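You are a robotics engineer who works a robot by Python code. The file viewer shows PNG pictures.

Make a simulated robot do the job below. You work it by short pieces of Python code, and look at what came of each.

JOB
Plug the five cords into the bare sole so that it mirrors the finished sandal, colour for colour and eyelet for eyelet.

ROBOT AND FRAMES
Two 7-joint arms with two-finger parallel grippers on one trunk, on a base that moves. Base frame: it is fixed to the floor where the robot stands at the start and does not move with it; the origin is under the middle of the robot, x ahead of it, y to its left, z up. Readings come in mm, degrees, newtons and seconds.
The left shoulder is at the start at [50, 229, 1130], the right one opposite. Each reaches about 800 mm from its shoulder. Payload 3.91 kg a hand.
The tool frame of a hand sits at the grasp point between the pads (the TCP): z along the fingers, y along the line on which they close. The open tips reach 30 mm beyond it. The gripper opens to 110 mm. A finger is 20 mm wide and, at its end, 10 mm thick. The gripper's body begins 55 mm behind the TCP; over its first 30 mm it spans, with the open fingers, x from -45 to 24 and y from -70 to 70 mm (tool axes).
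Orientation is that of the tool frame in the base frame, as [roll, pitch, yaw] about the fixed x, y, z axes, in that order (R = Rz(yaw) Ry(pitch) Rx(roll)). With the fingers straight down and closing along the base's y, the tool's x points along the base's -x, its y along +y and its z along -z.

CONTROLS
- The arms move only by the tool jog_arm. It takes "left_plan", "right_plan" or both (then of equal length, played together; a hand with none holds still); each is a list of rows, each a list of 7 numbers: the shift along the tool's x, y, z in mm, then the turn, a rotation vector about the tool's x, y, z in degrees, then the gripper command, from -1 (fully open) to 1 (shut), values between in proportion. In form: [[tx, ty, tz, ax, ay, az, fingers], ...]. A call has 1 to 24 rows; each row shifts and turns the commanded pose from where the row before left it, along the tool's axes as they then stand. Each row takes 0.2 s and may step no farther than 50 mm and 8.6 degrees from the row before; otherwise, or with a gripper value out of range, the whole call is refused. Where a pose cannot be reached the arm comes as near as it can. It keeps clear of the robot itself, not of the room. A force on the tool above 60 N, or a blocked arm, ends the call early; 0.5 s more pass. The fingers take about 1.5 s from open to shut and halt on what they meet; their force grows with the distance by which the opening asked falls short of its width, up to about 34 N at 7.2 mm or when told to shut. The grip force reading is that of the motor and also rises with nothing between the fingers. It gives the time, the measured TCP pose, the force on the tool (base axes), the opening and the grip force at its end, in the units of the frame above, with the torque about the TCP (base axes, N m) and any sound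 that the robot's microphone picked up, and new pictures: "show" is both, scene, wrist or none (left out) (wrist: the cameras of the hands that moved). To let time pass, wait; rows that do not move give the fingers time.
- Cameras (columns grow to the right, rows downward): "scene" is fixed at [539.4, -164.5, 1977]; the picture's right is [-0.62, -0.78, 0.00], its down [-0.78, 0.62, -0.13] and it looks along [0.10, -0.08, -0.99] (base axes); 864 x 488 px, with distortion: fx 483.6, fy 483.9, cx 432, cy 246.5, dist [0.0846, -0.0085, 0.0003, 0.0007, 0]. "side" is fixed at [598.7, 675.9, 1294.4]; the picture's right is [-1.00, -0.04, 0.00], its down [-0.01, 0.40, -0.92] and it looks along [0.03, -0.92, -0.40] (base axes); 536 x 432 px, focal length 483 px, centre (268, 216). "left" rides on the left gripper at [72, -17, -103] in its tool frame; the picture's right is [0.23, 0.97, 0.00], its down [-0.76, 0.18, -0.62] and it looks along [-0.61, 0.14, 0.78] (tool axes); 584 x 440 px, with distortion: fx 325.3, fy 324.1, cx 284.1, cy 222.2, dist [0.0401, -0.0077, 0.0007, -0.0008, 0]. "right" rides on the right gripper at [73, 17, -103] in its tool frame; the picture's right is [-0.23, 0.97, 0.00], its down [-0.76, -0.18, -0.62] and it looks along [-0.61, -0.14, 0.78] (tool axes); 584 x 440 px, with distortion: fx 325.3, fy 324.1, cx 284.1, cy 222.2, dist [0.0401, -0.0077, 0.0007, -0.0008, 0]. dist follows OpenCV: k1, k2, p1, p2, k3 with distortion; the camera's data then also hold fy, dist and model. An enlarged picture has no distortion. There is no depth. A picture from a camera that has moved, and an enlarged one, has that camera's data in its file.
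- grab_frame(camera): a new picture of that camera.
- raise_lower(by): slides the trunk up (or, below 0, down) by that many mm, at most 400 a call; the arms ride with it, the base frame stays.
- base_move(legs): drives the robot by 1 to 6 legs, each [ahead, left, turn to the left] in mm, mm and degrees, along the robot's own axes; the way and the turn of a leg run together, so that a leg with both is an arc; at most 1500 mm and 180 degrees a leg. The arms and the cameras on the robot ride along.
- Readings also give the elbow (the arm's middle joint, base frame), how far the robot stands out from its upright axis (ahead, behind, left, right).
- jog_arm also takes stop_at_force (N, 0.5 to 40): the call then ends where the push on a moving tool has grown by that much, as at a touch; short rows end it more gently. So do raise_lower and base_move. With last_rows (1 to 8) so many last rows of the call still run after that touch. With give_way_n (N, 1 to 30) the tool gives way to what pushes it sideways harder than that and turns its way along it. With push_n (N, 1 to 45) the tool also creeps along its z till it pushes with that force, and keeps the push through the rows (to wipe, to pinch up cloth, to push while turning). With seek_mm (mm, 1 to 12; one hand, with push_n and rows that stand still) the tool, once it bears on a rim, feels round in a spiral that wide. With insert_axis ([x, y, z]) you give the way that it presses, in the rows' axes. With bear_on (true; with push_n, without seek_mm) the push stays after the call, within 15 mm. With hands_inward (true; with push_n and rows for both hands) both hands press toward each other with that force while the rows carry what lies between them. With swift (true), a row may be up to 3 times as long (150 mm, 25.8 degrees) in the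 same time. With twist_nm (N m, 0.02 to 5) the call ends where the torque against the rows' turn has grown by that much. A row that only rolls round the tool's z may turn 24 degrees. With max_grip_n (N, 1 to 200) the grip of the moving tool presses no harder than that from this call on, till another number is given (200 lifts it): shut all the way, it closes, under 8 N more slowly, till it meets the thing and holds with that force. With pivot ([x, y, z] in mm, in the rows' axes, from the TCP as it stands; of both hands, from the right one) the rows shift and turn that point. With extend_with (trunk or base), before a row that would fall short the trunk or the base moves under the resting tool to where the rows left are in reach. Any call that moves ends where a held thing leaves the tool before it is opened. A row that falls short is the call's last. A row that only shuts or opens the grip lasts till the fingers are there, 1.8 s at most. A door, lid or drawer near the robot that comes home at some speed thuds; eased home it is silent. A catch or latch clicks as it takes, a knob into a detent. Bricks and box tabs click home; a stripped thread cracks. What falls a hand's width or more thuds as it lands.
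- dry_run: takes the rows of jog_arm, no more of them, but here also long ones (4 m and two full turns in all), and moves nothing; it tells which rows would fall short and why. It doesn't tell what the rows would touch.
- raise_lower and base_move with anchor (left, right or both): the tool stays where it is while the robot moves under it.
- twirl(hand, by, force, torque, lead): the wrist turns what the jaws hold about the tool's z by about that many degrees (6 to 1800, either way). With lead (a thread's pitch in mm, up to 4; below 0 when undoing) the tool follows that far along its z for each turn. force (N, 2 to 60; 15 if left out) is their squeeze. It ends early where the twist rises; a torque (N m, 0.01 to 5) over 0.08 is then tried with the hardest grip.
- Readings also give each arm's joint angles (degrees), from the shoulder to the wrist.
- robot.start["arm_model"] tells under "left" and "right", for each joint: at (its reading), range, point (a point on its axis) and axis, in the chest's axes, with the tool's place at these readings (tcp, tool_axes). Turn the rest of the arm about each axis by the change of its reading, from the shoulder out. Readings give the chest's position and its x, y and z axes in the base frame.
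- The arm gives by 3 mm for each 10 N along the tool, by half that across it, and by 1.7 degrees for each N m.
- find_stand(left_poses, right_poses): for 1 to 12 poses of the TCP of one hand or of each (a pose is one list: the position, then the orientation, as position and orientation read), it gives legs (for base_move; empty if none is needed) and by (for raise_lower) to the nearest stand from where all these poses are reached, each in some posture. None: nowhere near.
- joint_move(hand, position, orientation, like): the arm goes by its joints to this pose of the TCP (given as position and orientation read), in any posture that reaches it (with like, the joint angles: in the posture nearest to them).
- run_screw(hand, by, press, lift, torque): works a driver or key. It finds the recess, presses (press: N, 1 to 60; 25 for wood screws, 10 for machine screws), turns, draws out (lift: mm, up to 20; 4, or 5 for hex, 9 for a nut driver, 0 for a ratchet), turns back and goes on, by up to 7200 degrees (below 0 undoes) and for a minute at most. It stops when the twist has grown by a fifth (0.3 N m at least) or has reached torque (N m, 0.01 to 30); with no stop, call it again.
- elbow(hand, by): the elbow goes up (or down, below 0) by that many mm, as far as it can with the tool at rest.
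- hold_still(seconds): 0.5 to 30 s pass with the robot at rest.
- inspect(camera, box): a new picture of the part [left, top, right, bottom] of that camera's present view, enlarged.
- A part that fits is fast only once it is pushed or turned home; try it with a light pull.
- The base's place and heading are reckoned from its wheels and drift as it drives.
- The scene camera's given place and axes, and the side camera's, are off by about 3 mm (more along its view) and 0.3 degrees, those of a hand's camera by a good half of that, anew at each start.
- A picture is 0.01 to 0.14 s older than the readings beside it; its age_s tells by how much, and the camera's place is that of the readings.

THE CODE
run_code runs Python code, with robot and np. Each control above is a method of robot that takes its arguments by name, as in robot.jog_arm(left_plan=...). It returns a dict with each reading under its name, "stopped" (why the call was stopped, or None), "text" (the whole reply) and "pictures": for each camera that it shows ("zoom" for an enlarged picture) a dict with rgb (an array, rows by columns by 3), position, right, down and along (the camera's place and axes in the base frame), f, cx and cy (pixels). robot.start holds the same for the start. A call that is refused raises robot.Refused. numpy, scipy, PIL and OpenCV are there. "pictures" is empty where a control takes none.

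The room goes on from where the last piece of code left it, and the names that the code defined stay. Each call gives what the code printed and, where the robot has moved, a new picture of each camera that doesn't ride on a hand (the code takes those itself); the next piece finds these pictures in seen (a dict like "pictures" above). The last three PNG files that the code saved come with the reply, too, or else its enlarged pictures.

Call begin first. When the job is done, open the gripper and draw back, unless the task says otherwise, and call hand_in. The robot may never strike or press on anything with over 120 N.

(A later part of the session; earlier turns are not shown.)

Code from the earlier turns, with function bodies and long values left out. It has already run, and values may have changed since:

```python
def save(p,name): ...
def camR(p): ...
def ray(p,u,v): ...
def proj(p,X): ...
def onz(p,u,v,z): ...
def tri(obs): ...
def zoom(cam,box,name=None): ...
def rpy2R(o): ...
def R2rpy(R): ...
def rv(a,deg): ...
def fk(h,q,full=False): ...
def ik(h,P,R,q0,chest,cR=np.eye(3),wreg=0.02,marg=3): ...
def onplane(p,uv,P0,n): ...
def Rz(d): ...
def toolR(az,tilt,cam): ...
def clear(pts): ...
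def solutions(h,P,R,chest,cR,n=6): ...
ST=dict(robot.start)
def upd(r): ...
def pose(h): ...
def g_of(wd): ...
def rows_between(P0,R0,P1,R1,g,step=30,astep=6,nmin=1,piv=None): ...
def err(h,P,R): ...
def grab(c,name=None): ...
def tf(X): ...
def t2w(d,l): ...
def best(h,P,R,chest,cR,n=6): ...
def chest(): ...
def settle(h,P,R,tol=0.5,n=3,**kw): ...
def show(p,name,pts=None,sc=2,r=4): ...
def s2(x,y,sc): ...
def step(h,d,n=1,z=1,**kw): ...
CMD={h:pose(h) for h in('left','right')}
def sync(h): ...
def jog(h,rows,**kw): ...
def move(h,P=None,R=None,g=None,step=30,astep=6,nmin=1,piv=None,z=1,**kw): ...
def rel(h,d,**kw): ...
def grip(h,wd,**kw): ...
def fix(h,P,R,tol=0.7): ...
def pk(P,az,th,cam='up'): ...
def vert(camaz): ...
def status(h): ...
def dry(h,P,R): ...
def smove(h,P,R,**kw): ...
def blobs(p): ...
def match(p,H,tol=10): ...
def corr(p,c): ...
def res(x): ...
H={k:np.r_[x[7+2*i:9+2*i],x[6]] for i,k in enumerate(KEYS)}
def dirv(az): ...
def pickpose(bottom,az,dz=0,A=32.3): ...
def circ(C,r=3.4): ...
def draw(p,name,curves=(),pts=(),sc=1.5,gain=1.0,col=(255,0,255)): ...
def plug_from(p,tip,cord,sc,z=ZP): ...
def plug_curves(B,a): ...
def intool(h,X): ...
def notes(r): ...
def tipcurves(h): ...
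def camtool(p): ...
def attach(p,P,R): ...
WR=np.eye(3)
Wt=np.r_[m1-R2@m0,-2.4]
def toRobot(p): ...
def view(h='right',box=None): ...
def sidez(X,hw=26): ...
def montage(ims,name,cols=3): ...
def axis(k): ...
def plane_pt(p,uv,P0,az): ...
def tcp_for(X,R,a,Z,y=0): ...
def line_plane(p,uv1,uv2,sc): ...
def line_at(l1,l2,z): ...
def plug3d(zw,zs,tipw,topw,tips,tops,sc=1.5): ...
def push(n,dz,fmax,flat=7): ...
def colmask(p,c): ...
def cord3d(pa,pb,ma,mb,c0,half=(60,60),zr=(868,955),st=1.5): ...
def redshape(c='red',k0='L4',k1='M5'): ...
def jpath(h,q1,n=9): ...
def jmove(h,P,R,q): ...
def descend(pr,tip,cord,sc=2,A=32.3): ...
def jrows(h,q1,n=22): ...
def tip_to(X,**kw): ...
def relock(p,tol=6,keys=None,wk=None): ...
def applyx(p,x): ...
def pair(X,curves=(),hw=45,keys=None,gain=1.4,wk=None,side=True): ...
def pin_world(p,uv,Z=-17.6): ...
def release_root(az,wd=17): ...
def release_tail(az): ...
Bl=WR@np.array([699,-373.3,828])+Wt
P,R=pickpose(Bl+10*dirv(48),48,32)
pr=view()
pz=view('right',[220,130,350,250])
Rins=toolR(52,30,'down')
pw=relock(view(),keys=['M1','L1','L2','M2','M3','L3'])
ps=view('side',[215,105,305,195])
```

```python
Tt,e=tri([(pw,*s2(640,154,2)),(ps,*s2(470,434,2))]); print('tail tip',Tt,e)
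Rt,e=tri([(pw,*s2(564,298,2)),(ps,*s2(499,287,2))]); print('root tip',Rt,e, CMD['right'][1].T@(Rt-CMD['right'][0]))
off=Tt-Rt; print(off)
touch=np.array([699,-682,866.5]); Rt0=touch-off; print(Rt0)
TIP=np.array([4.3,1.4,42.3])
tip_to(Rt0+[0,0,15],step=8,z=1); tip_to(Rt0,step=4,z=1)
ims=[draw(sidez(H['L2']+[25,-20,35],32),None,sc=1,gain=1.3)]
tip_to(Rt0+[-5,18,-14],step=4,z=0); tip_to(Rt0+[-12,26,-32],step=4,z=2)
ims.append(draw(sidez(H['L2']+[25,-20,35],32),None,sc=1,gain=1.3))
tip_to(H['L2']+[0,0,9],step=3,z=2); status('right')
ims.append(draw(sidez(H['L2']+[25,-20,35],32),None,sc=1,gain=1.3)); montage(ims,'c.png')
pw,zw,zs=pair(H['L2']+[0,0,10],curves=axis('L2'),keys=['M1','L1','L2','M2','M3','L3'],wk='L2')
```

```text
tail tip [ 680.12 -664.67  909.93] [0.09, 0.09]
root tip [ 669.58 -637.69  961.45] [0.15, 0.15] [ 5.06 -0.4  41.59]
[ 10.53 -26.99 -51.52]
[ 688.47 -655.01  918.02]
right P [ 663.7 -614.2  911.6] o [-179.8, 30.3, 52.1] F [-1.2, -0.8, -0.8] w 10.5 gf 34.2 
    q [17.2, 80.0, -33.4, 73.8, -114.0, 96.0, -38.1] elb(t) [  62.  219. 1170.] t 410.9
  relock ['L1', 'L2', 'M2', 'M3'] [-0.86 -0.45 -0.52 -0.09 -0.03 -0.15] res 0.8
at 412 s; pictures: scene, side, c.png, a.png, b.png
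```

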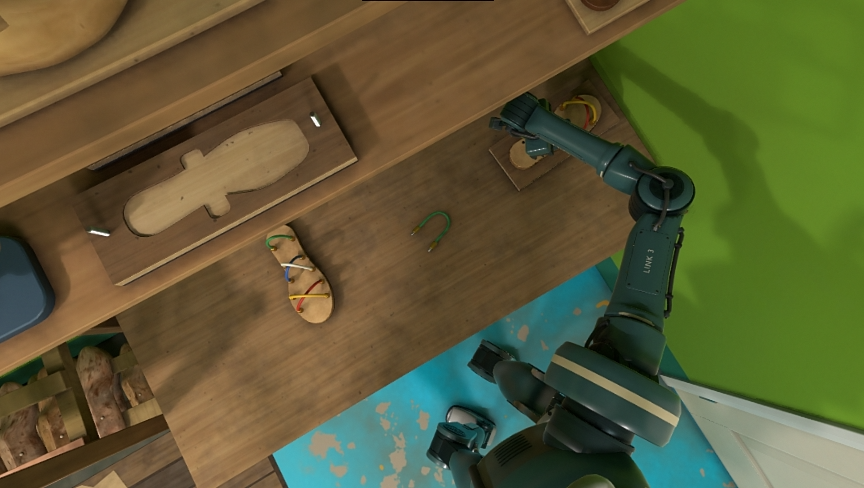

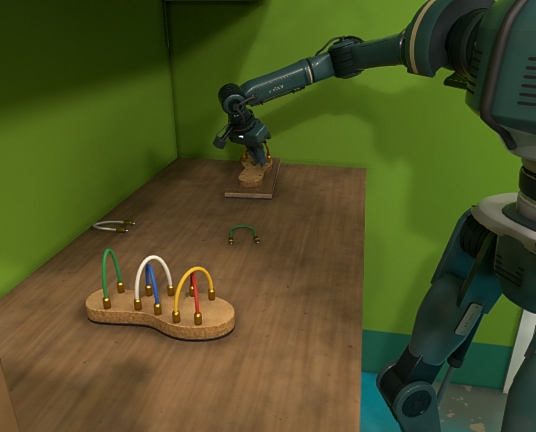

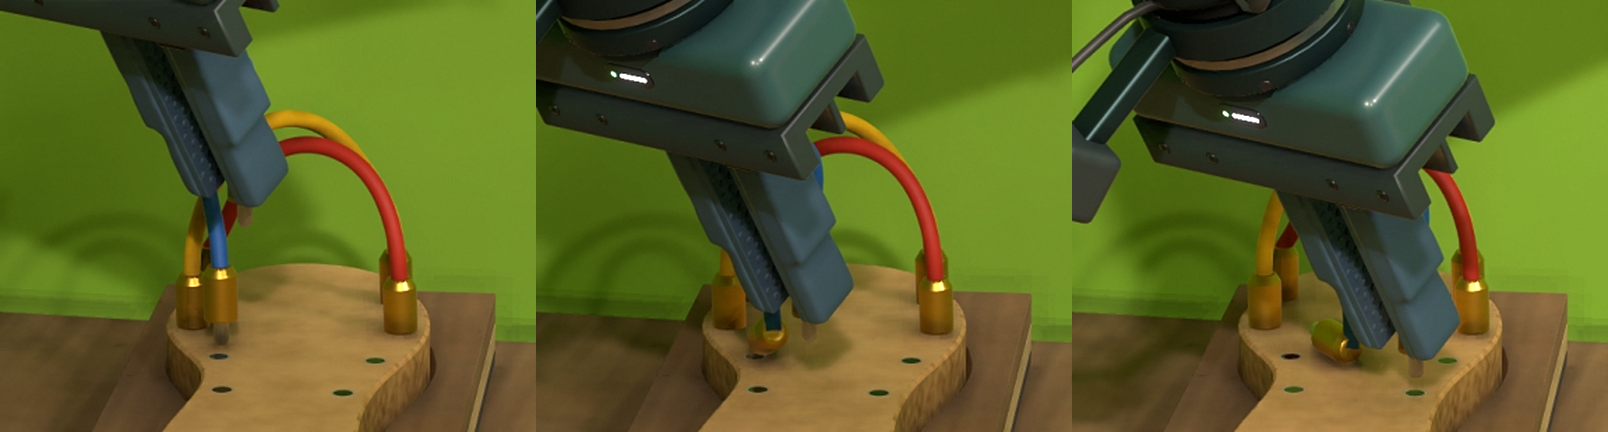

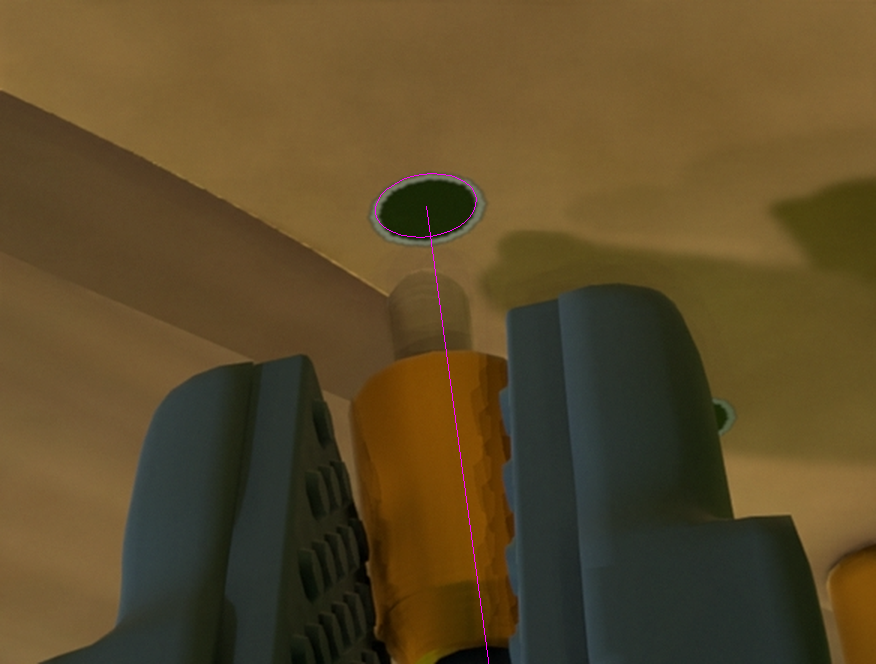

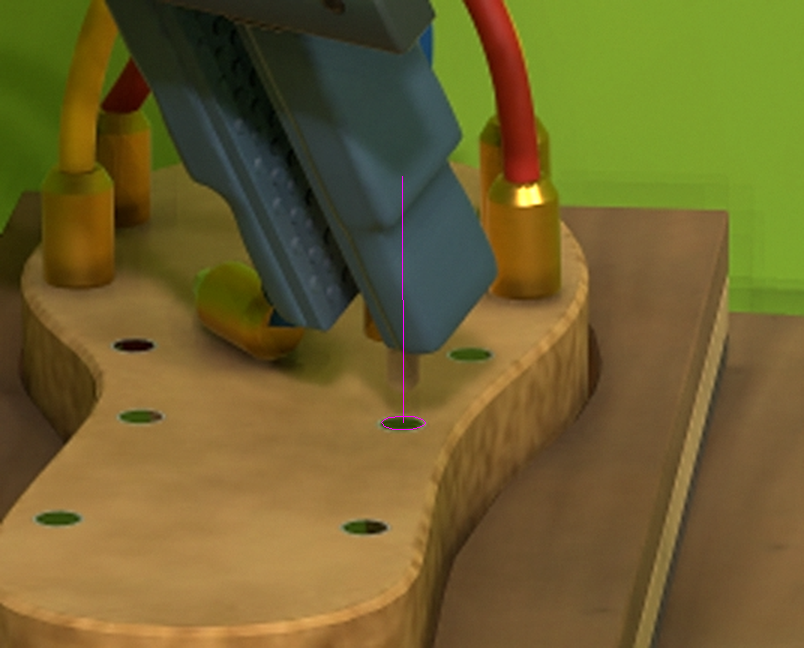

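```python
rel('right',[0.25,-1.2,-2],z=2)
snap=push(8,2,6,flat=5)
pw,zw,zs=pair(H['L2']+[0,0,10],curves=axis('L2'),keys=['M1','L1','M2','M3'],side=False); draw(zw,'c.png',axis('L2'),sc=1.2,gain=1.4)
print('lateral',ST['right_force'])
if ST['right_position'][2]<904.5 and np.hypot(*ST['right_force'][:2])<3:
    snap=push(8,1.5,18,flat=5)
    if snap:
        push(2,1.5,14)
        pw,zw,zs=pair(H['L2']+[0,0,10],curves=axis('L2'),keys=['M1','L1','M2','M3'],side=False); draw(zw,'c.png',axis('L2'),sc=1.2,gain=1.4)
        release_root(52)
        pw=relock(view(),keys=['M1','L1','M2','M3','L3']); draw(pw,'a.png',sc=2,gain=1.4)
        ps=sidez(H['L2']+[20,-20,25],26); draw(ps,'b.png',sc=1.5,gain=1.3)
```

```text
0 cmd z 907.8 [662.4, -614.2, 907.6] [-0.2, 0.2, -0.7] w 10.5
1 cmd z 905.8 [661.3, -615.3, 906.0] [0.5, -0.9, -0.3] w 10.5
2 cmd z 903.8 [662.9, -615.1, 904.6] [1.1, -0.8, 2.0] w 10.5
3 cmd z 901.8 [663.4, -614.9, 902.1] [-0.4, -0.2, 4.0] w 10.5
4 cmd z 899.8 [662.2, -615.4, 902.2] [0.0, 0.4, 7.4] w 10.5
  relock ['M1', 'L1', 'M2', 'M3'] [ 0.39  0.11 -1.18 -0.19  0.22 -0.3 ] res 4.9
lateral [0.0, 0.4, 7.4]
0 cmd z 898.3 [662.3, -615.2, 901.9] [-0.4, -1.3, 8.1] w 10.5
1 cmd z 896.8 [662.7, -614.3, 900.9] [-1.3, -1.1, 9.4] w 10.5
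2 cmd z 895.3 [662.7, -614.2, 900.4] [-1.3, -1.3, 11.1] w 10.5
3 cmd z 893.8 [662.0, -615.8, 899.7] [-1.5, -1.0, 12.0] w 10.5
  >> heard: snap
4 cmd z 892.3 [663.5, -614.3, 896.5] [-1.9, -1.9, 10.2] w 10.5
0 cmd z 890.8 [662.4, -614.6, 896.2] [-0.1, -0.6, 12.0] w 10.5
1 cmd z 889.3 [662.4, -614.5, 896.1] [-1.2, -1.0, 13.6] w 10.5
  relock ['M1', 'L1', 'M2', 'M3'] [-0.11 -0.06 -0.32 -0.06 -0.01 -0.15] res 0.6
pull [663.6, -614.2, 898.8] [-0.3, 0.2, -2.6]
right P [ 688.4 -582.   951.8] o [179.9, 30.3, 52.0] F [-0.5, 0.6, 0.4] w 16.3 gf 0.0 
    q [27.6, 76.2, -32.9, 74.4, -119.0, 106.5, -38.4] elb(t) [  76.  238. 1159.] t 431.6
  relock ['M1', 'L1', 'M2', 'M3'] [-0.61  0.03 -0.28  0.06  0.03  0.11] res 0.9
at 432 s; pictures: scene, side, c.png, a.png, b.png
```

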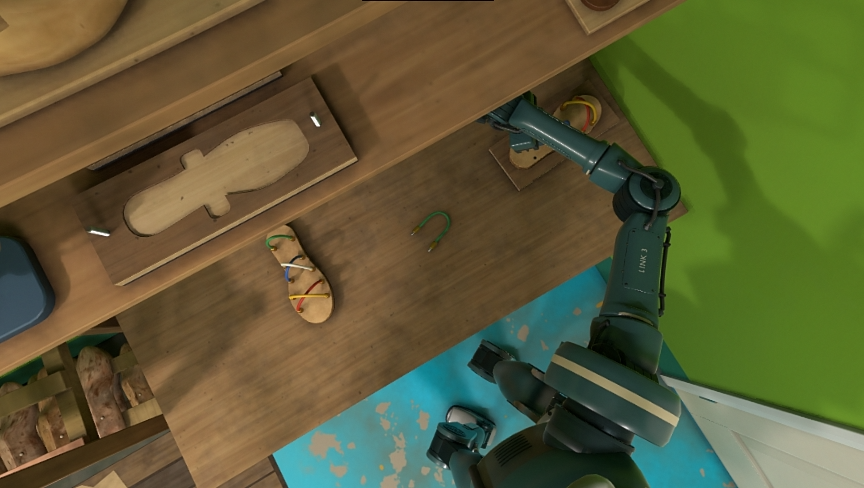

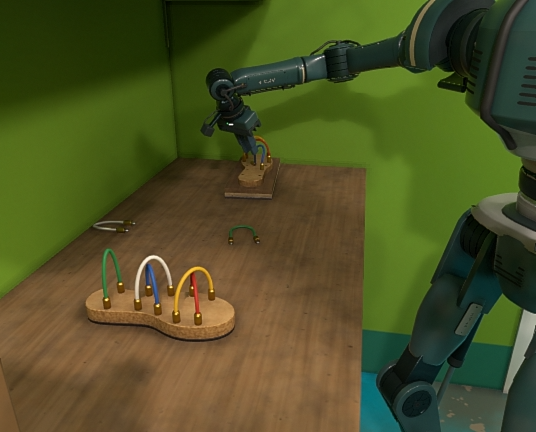

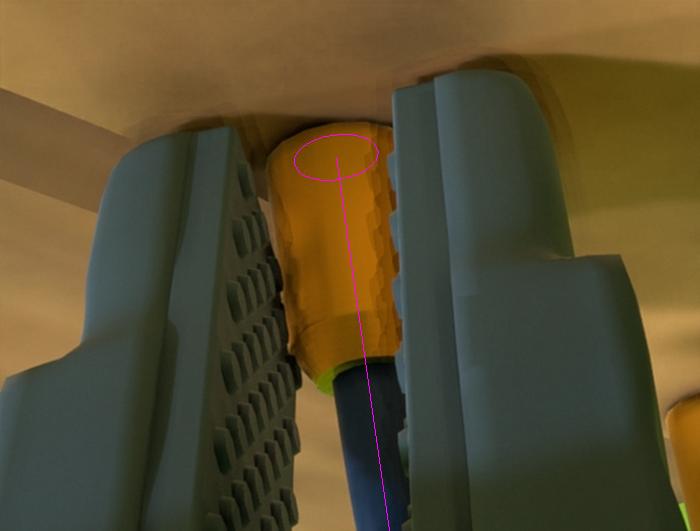

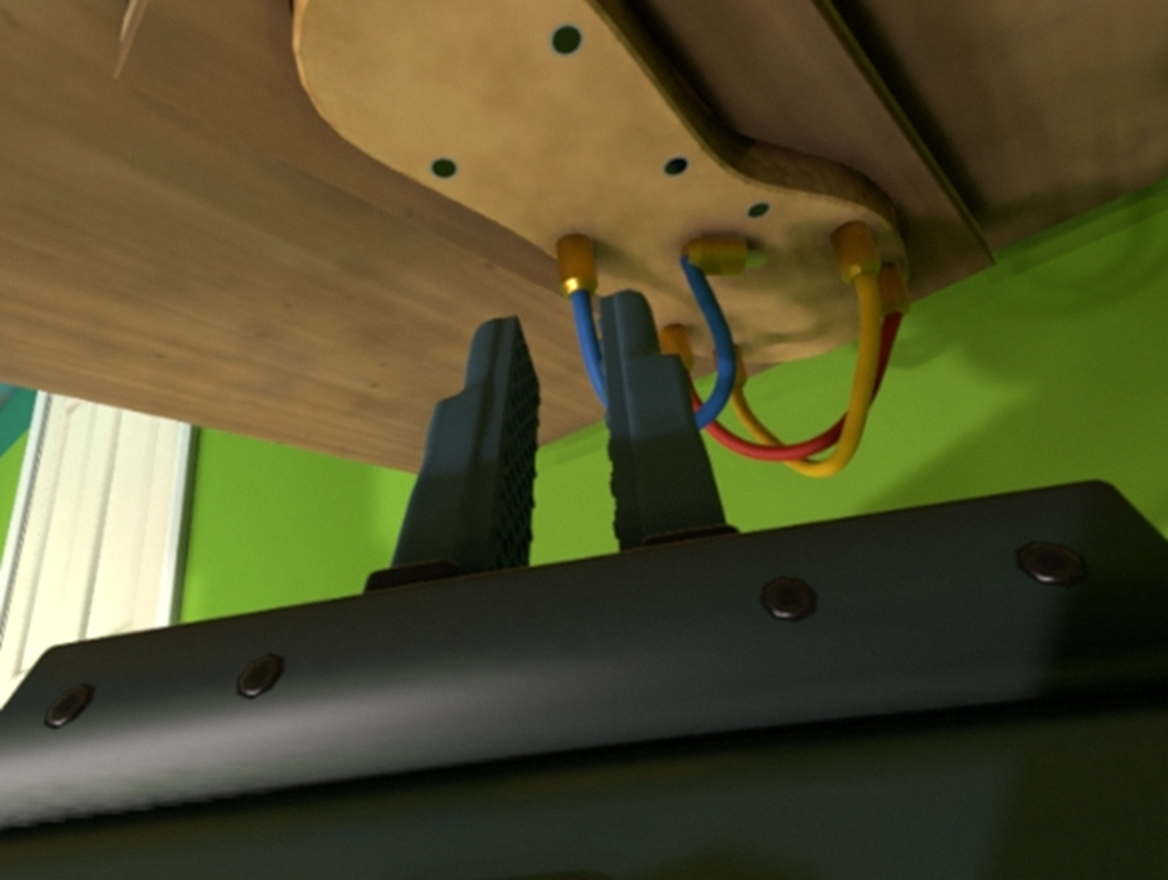

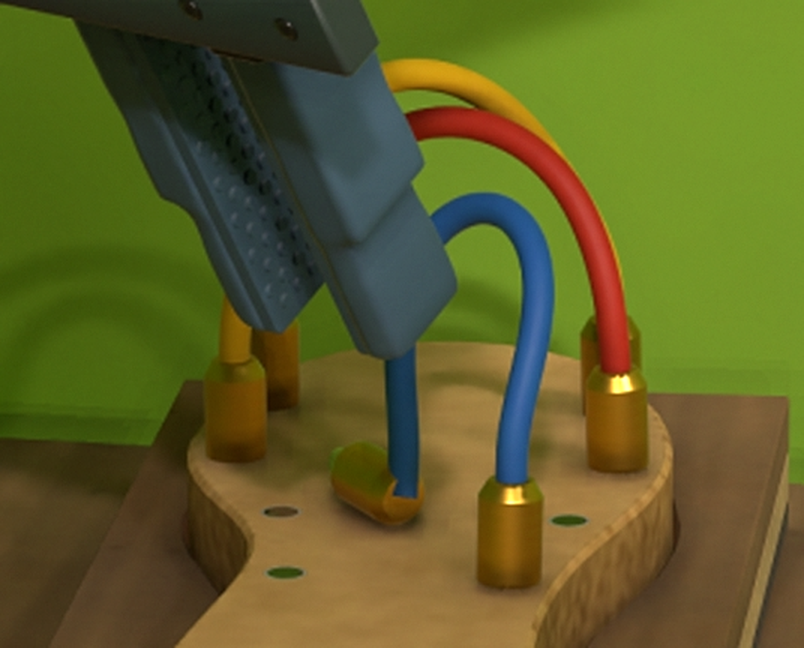

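```python
Pv=onz(pw,*s2(688,256,2),870); Tt=onz(pw,*s2(758,259,2),870); print(Pv,Tt,np.degrees(np.arctan2(*(Tt-Pv)[[1,0]])))
l1=line_plane(pw,(693,272),(712,312),2); l2=line_plane(ps,(405,480),(402,410),1.5)
print(line_at(l1,l2,870),line_at(l1,l2,880),line_at(l1,l2,890))
G=np.r_[line_at(l1,l2,879)[:2],864+12.5]; Pg=tcp_for(G,Rins,25.1,-16.0,1.2); print(Pg)
smove('right',Pg-35*Rins[:,2],Rins,step=8,z=0,g=g_of(18)); move('right',Pg-15*Rins[:,2],Rins,step=5,z=2)
pw,zw,zs=pair(G,curves=[np.array([line_at(l1,l2,870),line_at(l1,l2,895)])],keys=['M1','L1','M2','M3'])
```

```text
[ 674.47 -660.14  870.  ] [ 686.54 -682.46  870.  ] -61.58137633945976
[ 674.06 -659.23  870.  ] [ 674.57 -662.49  880.  ] [ 675.07 -665.74  890.  ]
[ 683.42 -648.82  901.6 ]
  relock ['L1', 'M2', 'M3'] [ 0.56 -0.99  0.28  0.01  0.01  0.09] res 0.4
at 435 s; pictures: scene, side, a.png, b.png
```

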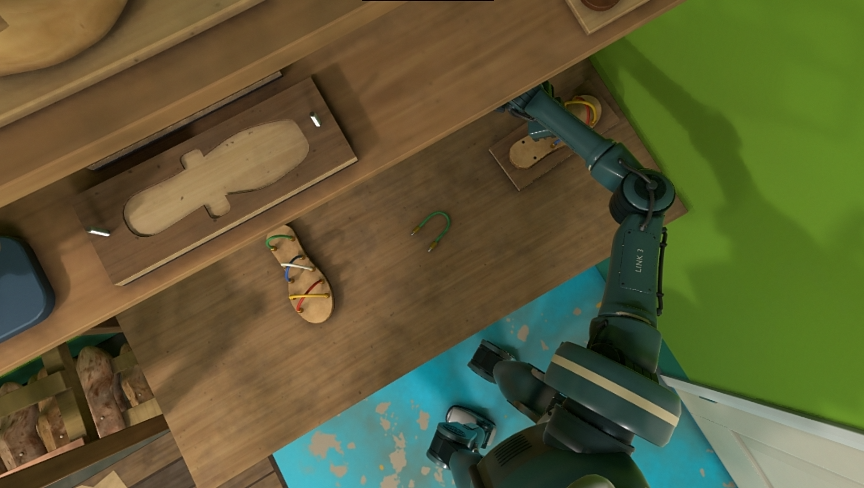

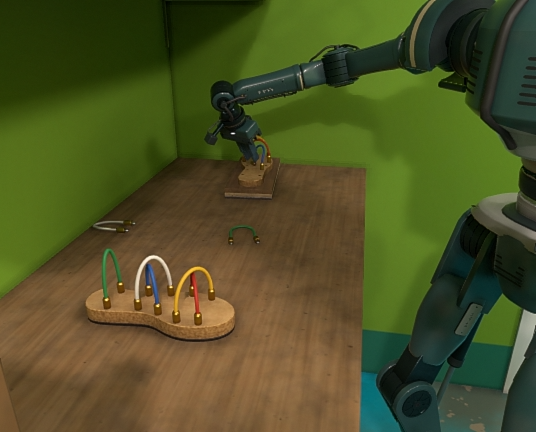

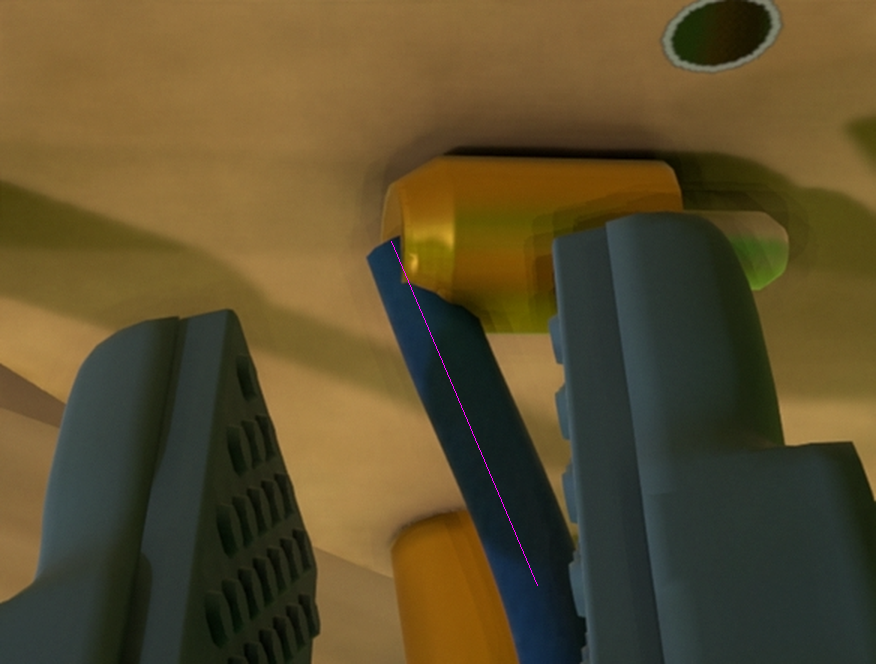

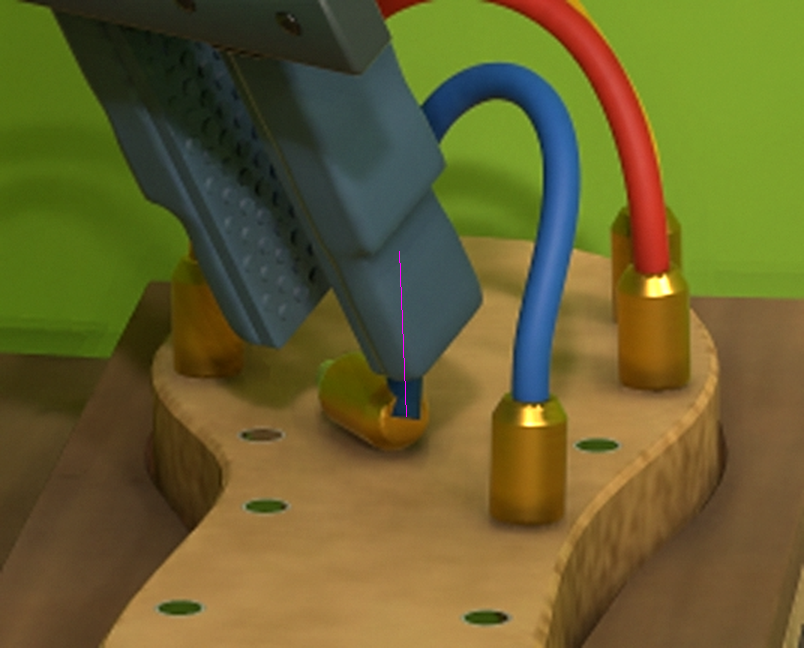

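```python
move('right',Pg-0.5*dirv(52),Rins,step=1.5,z=2,stop_at_force=2); status('right')
grip('right',0); status('right')
pw,zw,zs=pair(G,keys=['M1','L1','M2','M3'],side=False); draw(zw,'c.png',sc=1.2,gain=1.4)
d=H['M3']-G
rel('right',[0.2*d[0],0.2*d[1]-3,15],step=4,z=0); rel('right',[0.8*d[0],0.8*d[1]+3,13],step=4,z=5); status('right')
pw,zw,zs=pair(H['M3']+[0,0,16],curves=axis('M3'),keys=['M1','L1','M2','M3'],wk='M3')
```

```text
right P [ 683.9 -646.9  901.1] o [-179.9, 30.3, 51.9] F [0.1, 0.5, -0.2] w 18.3 gf 0.0 
    q [24.6, 74.3, -35.1, 60.0, -120.5, 94.9, -47.9] elb(t) [  74.  239. 1146.] t 437.7
right P [ 683.5 -647.4  901.2] o [-179.9, 30.3, 51.9] F [0.1, 0.3, 1.3] w 4.4 gf 33.7 
    q [24.7, 74.3, -35.1, 60.0, -120.5, 95.0, -47.9] elb(t) [  74.  239. 1146.] t 438.7
  relock ['M2', 'M3'] [ 0.31 -1.41  0.21 -0.03 -0.    0.03] res 0.4
right P [ 706.8 -655.7  927.5] o [-179.9, 30.3, 51.9] F [-1.0, 0.2, -0.4] w 4.4 gf 33.9 
    q [34.3, 71.4, -35.9, 53.2, -126.5, 99.0, -53.9] elb(t) [  86.  254. 1144.] t 442.4
  relock ['L1', 'M2', 'M3'] [-0.6  -0.7  -0.74  0.09  0.04  0.17] res 0.9
at 442 s; pictures: scene, side, c.png, a.png, b.png
```

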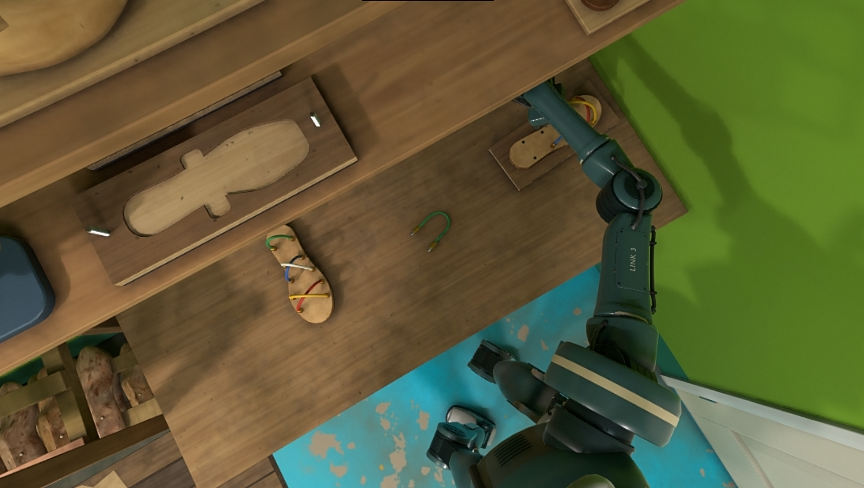

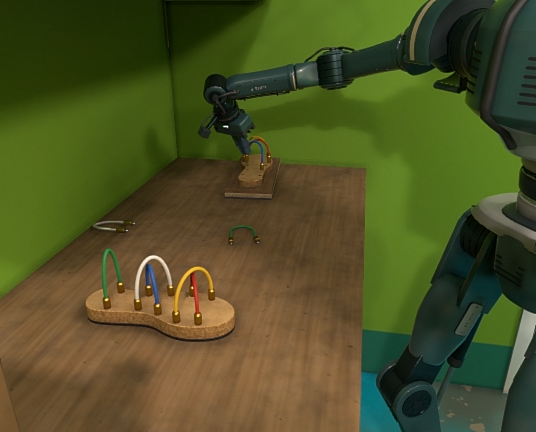

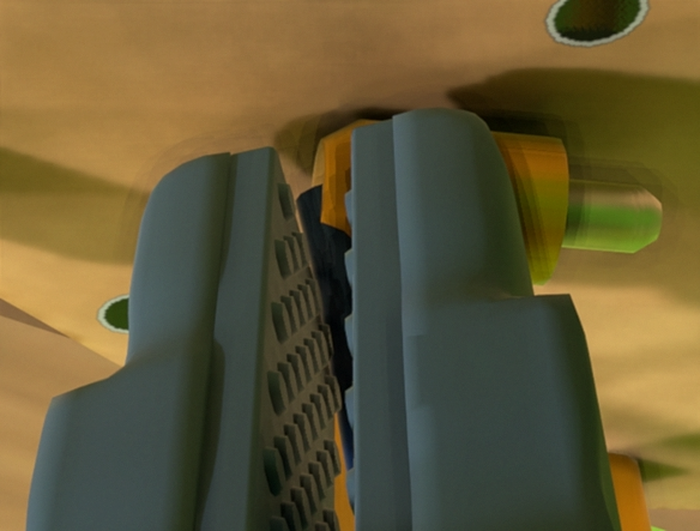

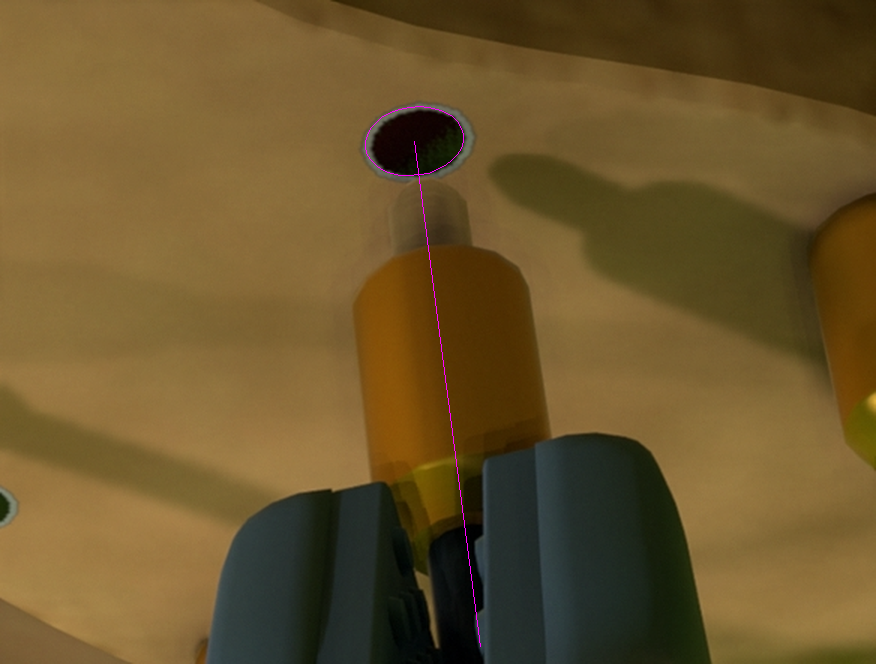

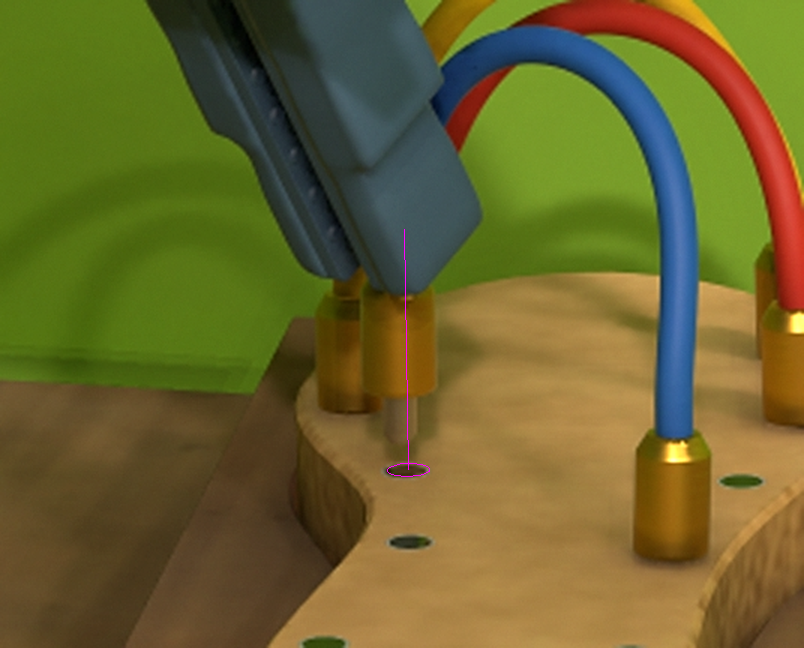

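```python
rel('right',[-0.85,-0.9,-2],z=3)
snap=push(7,2,4.5,flat=4)
pw,zw,zs=pair(H['M3']+[0,0,14],curves=axis('M3'),keys=['M1','L1','M2'])
```

```text
0 cmd z 925.6 [706.5, -657.1, 923.1] [0.8, -0.1, 0.3] w 4.4
1 cmd z 923.6 [705.5, -654.7, 922.1] [-1.1, 1.0, 0.4] w 4.4
2 cmd z 921.6 [706.3, -654.1, 921.3] [-0.4, 0.2, 0.1] w 4.4
3 cmd z 919.6 [705.6, -653.6, 919.6] [1.0, 0.4, 2.7] w 4.4
4 cmd z 917.6 [706.0, -653.0, 918.6] [-0.3, 0.7, 4.5] w 4.4
5 cmd z 915.6 [705.8, -653.2, 918.1] [1.0, 1.2, 5.4] w 4.4
  relock ['L1', 'M2'] [-0.34 -1.17 -0.28  0.03  0.05  0.13] res 1.0
at 449 s; pictures: scene, side, a.png, b.png
```

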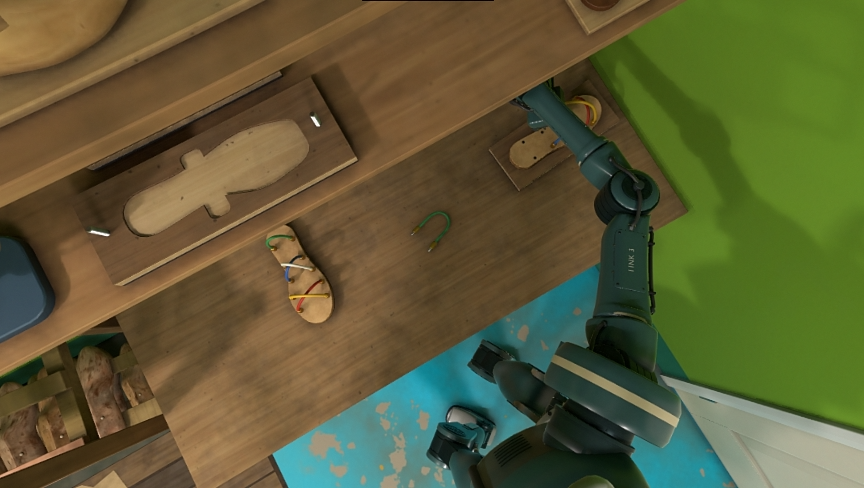

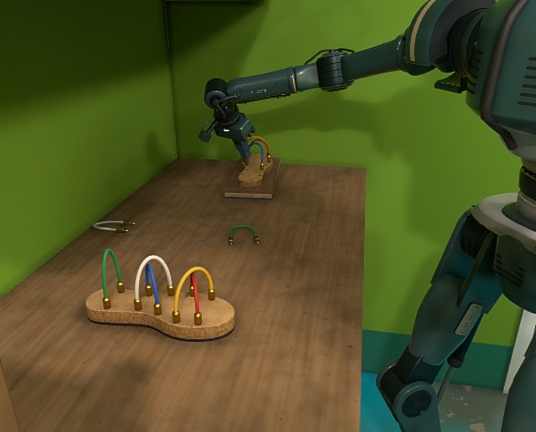

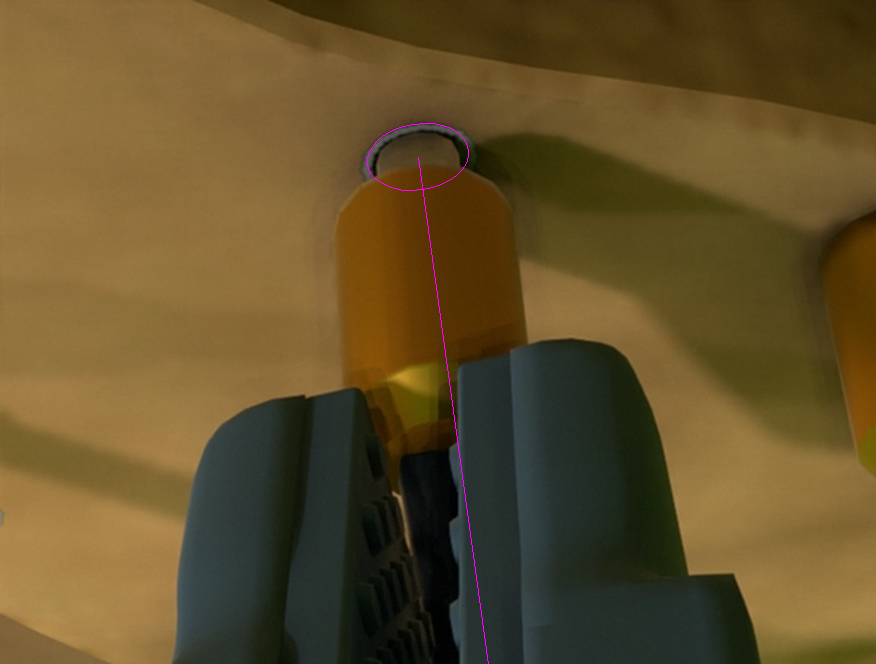

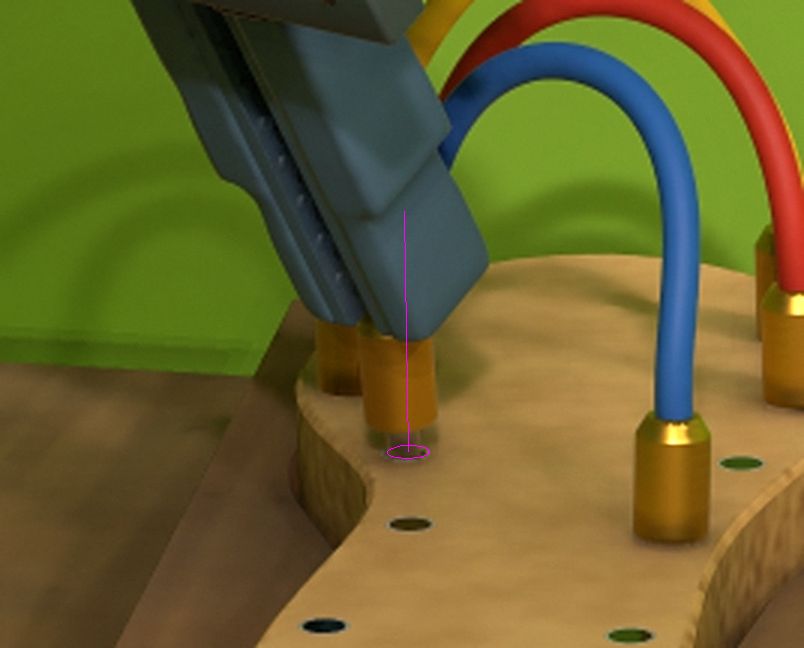

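```python
rel('right',[-1.2,-2.6,0],step=1,z=1)
snap=push(3,1.5,9,flat=4)
pw,zw,zs=pair(H['M3']+[0,0,14],curves=axis('M3'),keys=['M1','L1','M2'])
```

```text
0 cmd z 914.1 [705.1, -656.1, 917.3] [0.1, 0.2, 6.9] w 4.4
1 cmd z 912.6 [705.9, -656.4, 916.2] [0.6, 1.8, 8.9] w 4.4
2 cmd z 911.1 [706.0, -656.9, 915.8] [1.7, 0.4, 10.8] w 4.4
  relock ['L1', 'M2'] [-0.39 -0.43 -0.35  0.04  0.03  0.08] res 0.7
at 452 s; pictures: scene, side, a.png, b.png
```

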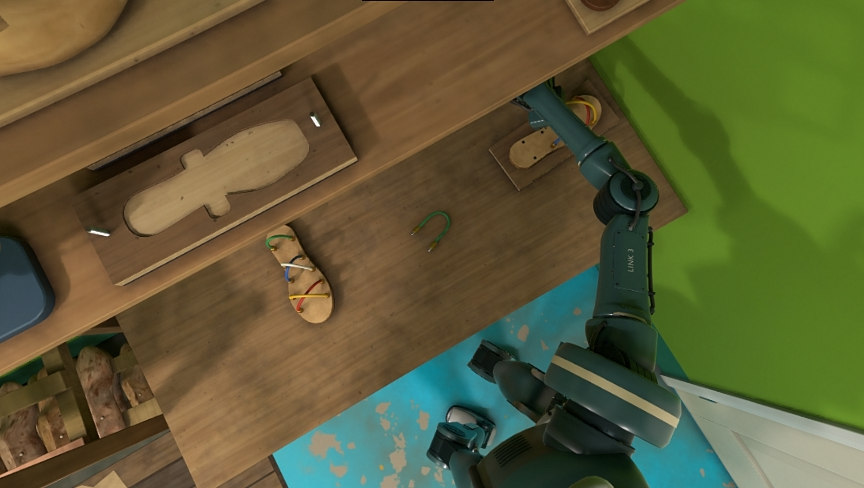

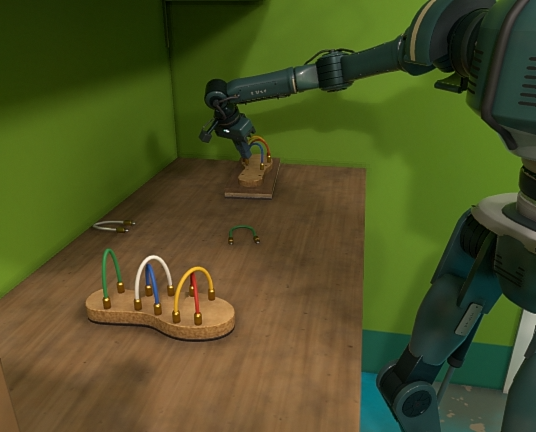

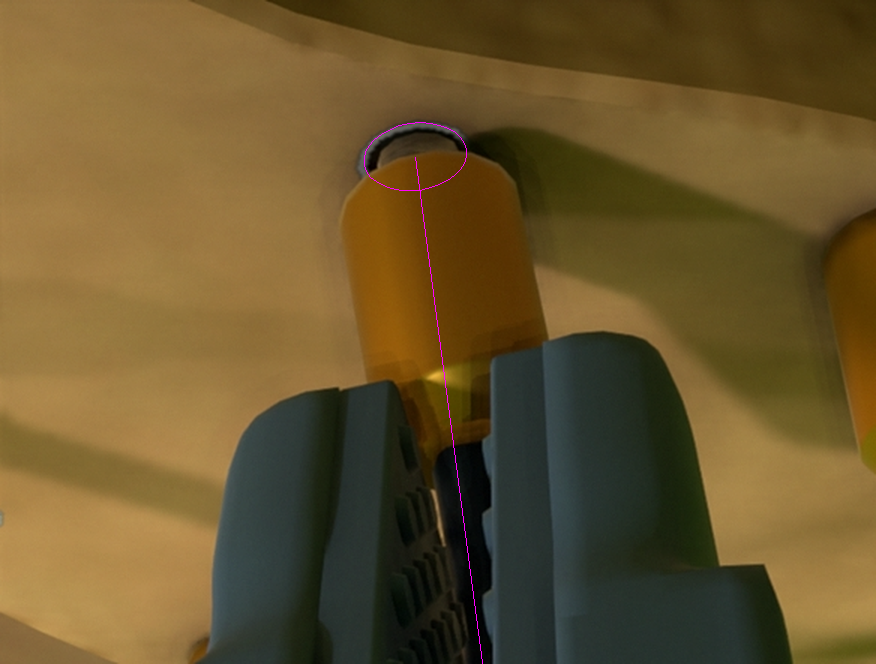

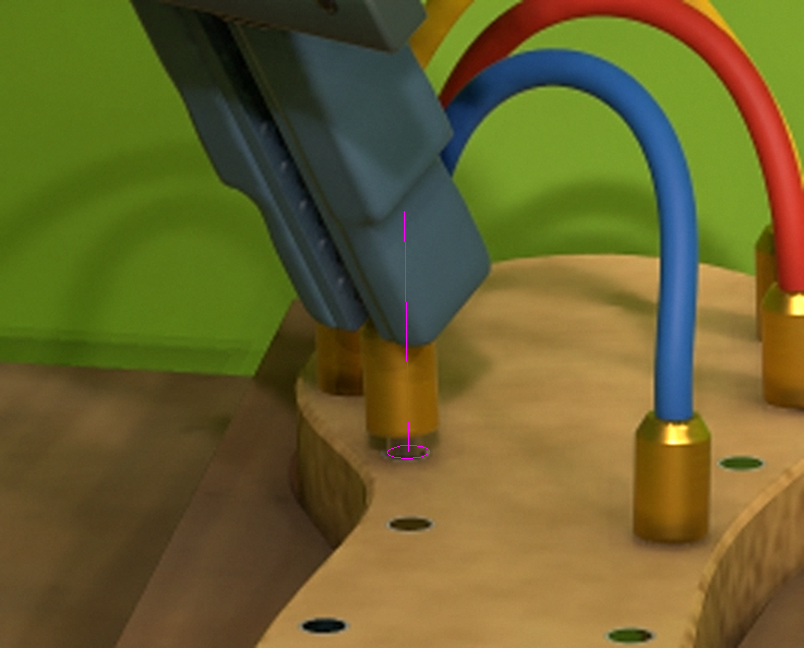

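```python
rel('right',[-0.6,0.4,0],z=0)
snap=push(6,1.5,18,flat=5); assert snap
push(2,1.5,14)
pw,zw,zs=pair(H['M3']+[0,0,14],curves=axis('M3'),keys=['M1','L1','M2'],side=False); draw(zw,'c.png',sc=1.2,gain=1.4)
release_tail(52)
smove('right',[760,-400,1000],toolR(170,20,'down'),g=g_of(30),step=20); status('right')
ps,pt=redshape('blue','L2','M3'); draw(ps,'a.png',sc=1.5,gain=1.3); draw(pt,'b.png',sc=1.2,gain=1.3)
```

```text
0 cmd z 909.6 [706.0, -655.8, 914.6] [1.1, 1.9, 13.3] w 4.4
  >> heard: snap
1 cmd z 908.1 [705.6, -656.1, 911.9] [0.7, 0.6, 9.4] w 4.4
0 cmd z 906.6 [705.1, -654.5, 911.8] [0.0, 1.8, 10.8] w 4.4
1 cmd z 905.1 [705.3, -654.6, 911.7] [0.8, 0.5, 13.4] w 4.4
  relock ['M1', 'L1', 'M2'] [-0.7  -0.5  -1.03  0.02  0.02  0.27] res 2.1
pull [704.6, -656.9, 913.0] [0.8, 0.5, -2.1]
right P [ 734.9 -620.7  963.5] o [180.0, 30.2, 52.0] F [0.3, 0.4, -0.2] w 16.4 gf 0.1 
    q [44.9, 67.8, -38.2, 52.9, -131.6, 106.4, -53.7] elb(t) [ 107.  277. 1145.] t 463.6
right P [ 761.8 -396.7  999. ] o [179.9, 20.1, 169.8] F [-0.3, 0.0, -0.2] w 30.6 gf 0.1 
    q [37.8, 79.0, -39.6, 101.1, -114.5, 77.8, -127.3] elb(t) [  81.  233. 1181.] t 468.2
-5 [ 649.64 -633.15  906.52] off plane -5.4
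5 [ 649.96 -647.68  909.63] off plane -16.0
15 [ 653.21 -659.26  889.39] off plane -22.5
25 [ 656.13 -666.85  887.7 ] off plane -26.2
35 [ 672.37 -666.92  923.88] off plane -15.4
45 [ 685.51 -668.95  905.68] off plane -8.1
55 [ 694.12 -668.17  887.5 ] off plane -1.8
at 468 s; pictures: scene, side, c.png, a.png, b.png
```

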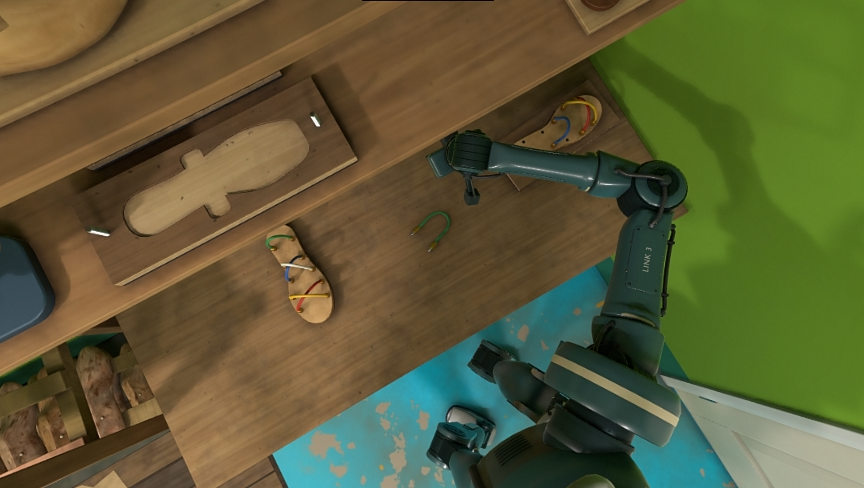

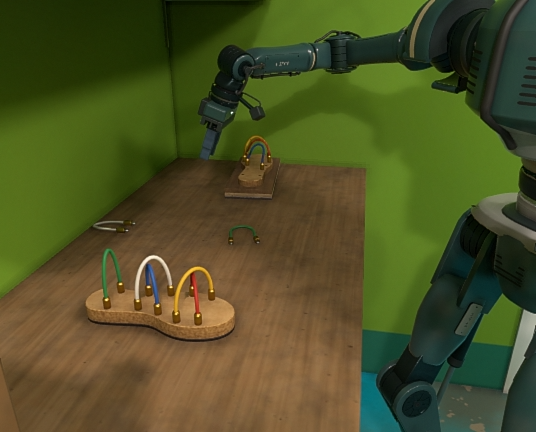

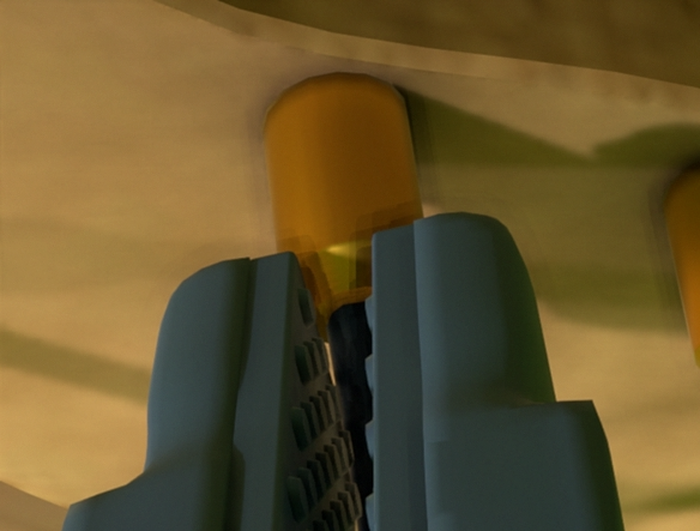

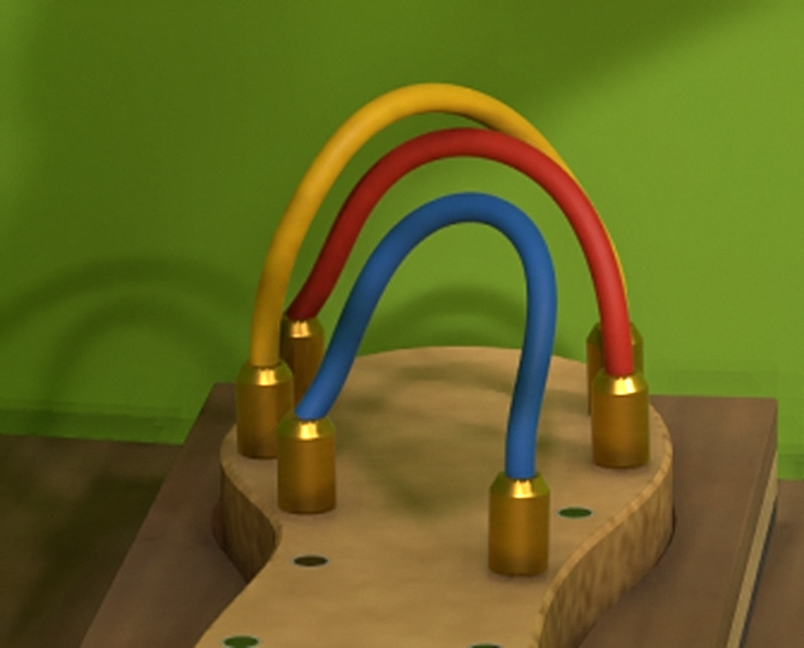

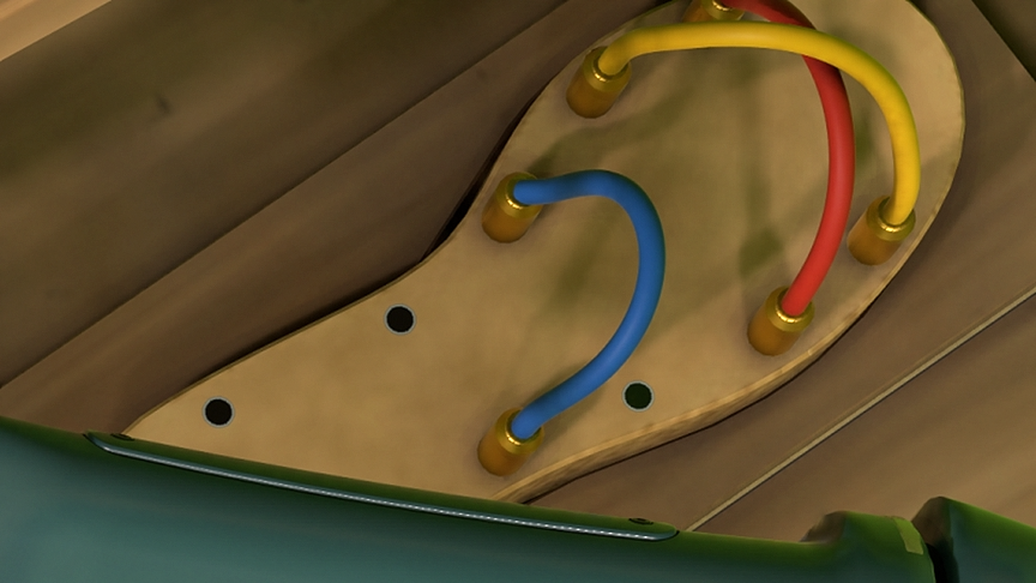

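```python
for uv_s,uv_t in [((540,330),(585,378)),((530,235),(632,328)),((472,208),(652,262)),((400,238),(630,198))]:
    print(tri([(ps,*s2(*uv_s,1.5)),(pt,*s2(*uv_t,1.2))]))
n_=dirv(48); Rn=toolR(138,8,'down'); apex=np.array([660,-660,925.])
Pn=apex+[0,0,-12]-30*Rn[:,2]
smove('right',Pn+[0,30,50],Rn,g=g_of(24),step=20); move('right',Pn+[0,0,30],Rn,step=10)
move('right',Pn,Rn,step=5,stop_at_force=3)
pw=view(); draw(pw,'a.png',sc=1.5,gain=1.4)
rel('right',(8.5+46)*n_+[0,0,-4],step=4,z=1,stop_at_force=4); status('right')
upd(robot.hold_still(seconds=4))
pw=view(); draw(pw,'c.png',sc=1.5,gain=1.4)
rel('right',-28*n_+[0,0,4],step=4,z=1); rel('right',[0,0,45],step=10,z=0)
smove('right',[780,-380,1000],toolR(170,25,'down'),g=g_of(30),step=25)
ps,pt=redshape('blue','L2','M3'); draw(pt,'b.png',sc=1.2,gain=1.3)
```

```text
(array([ 649.2 , -637.1 ,  910.15]), [0.09, 0.09])
(array([ 650.51, -646.1 ,  926.59]), [0.79, 0.79])
(array([ 660.85, -659.43,  928.13]), [2.33, 2.33])
(array([ 676.24, -669.92,  919.09]), [1.78, 1.78])
right P [ 695.7 -615.1  935.6] o [-179.9, 8.1, 137.7] F [-0.6, -1.6, -1.1] w 24.6 gf 0.8 
    q [28.7, 98.3, -57.8, 80.6, -84.0, 57.9, -129.6] elb(t) [  32.  198. 1257.] t 477.7
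-5 [ 656.49 -628.42  898.17] off plane 2.7
5 [ 662.3  -632.31  918.25] off plane 3.6
15 [ 671.22 -637.78  928.71] off plane 5.5
25 [ 681.03 -643.25  931.  ] off plane 8.0
35 [ 689.05 -647.23  928.38] off plane 10.4
55 [ 697.87 -666.92  888.25] off plane 1.6
at 488 s; pictures: scene, side, a.png, c.png, b.png
```

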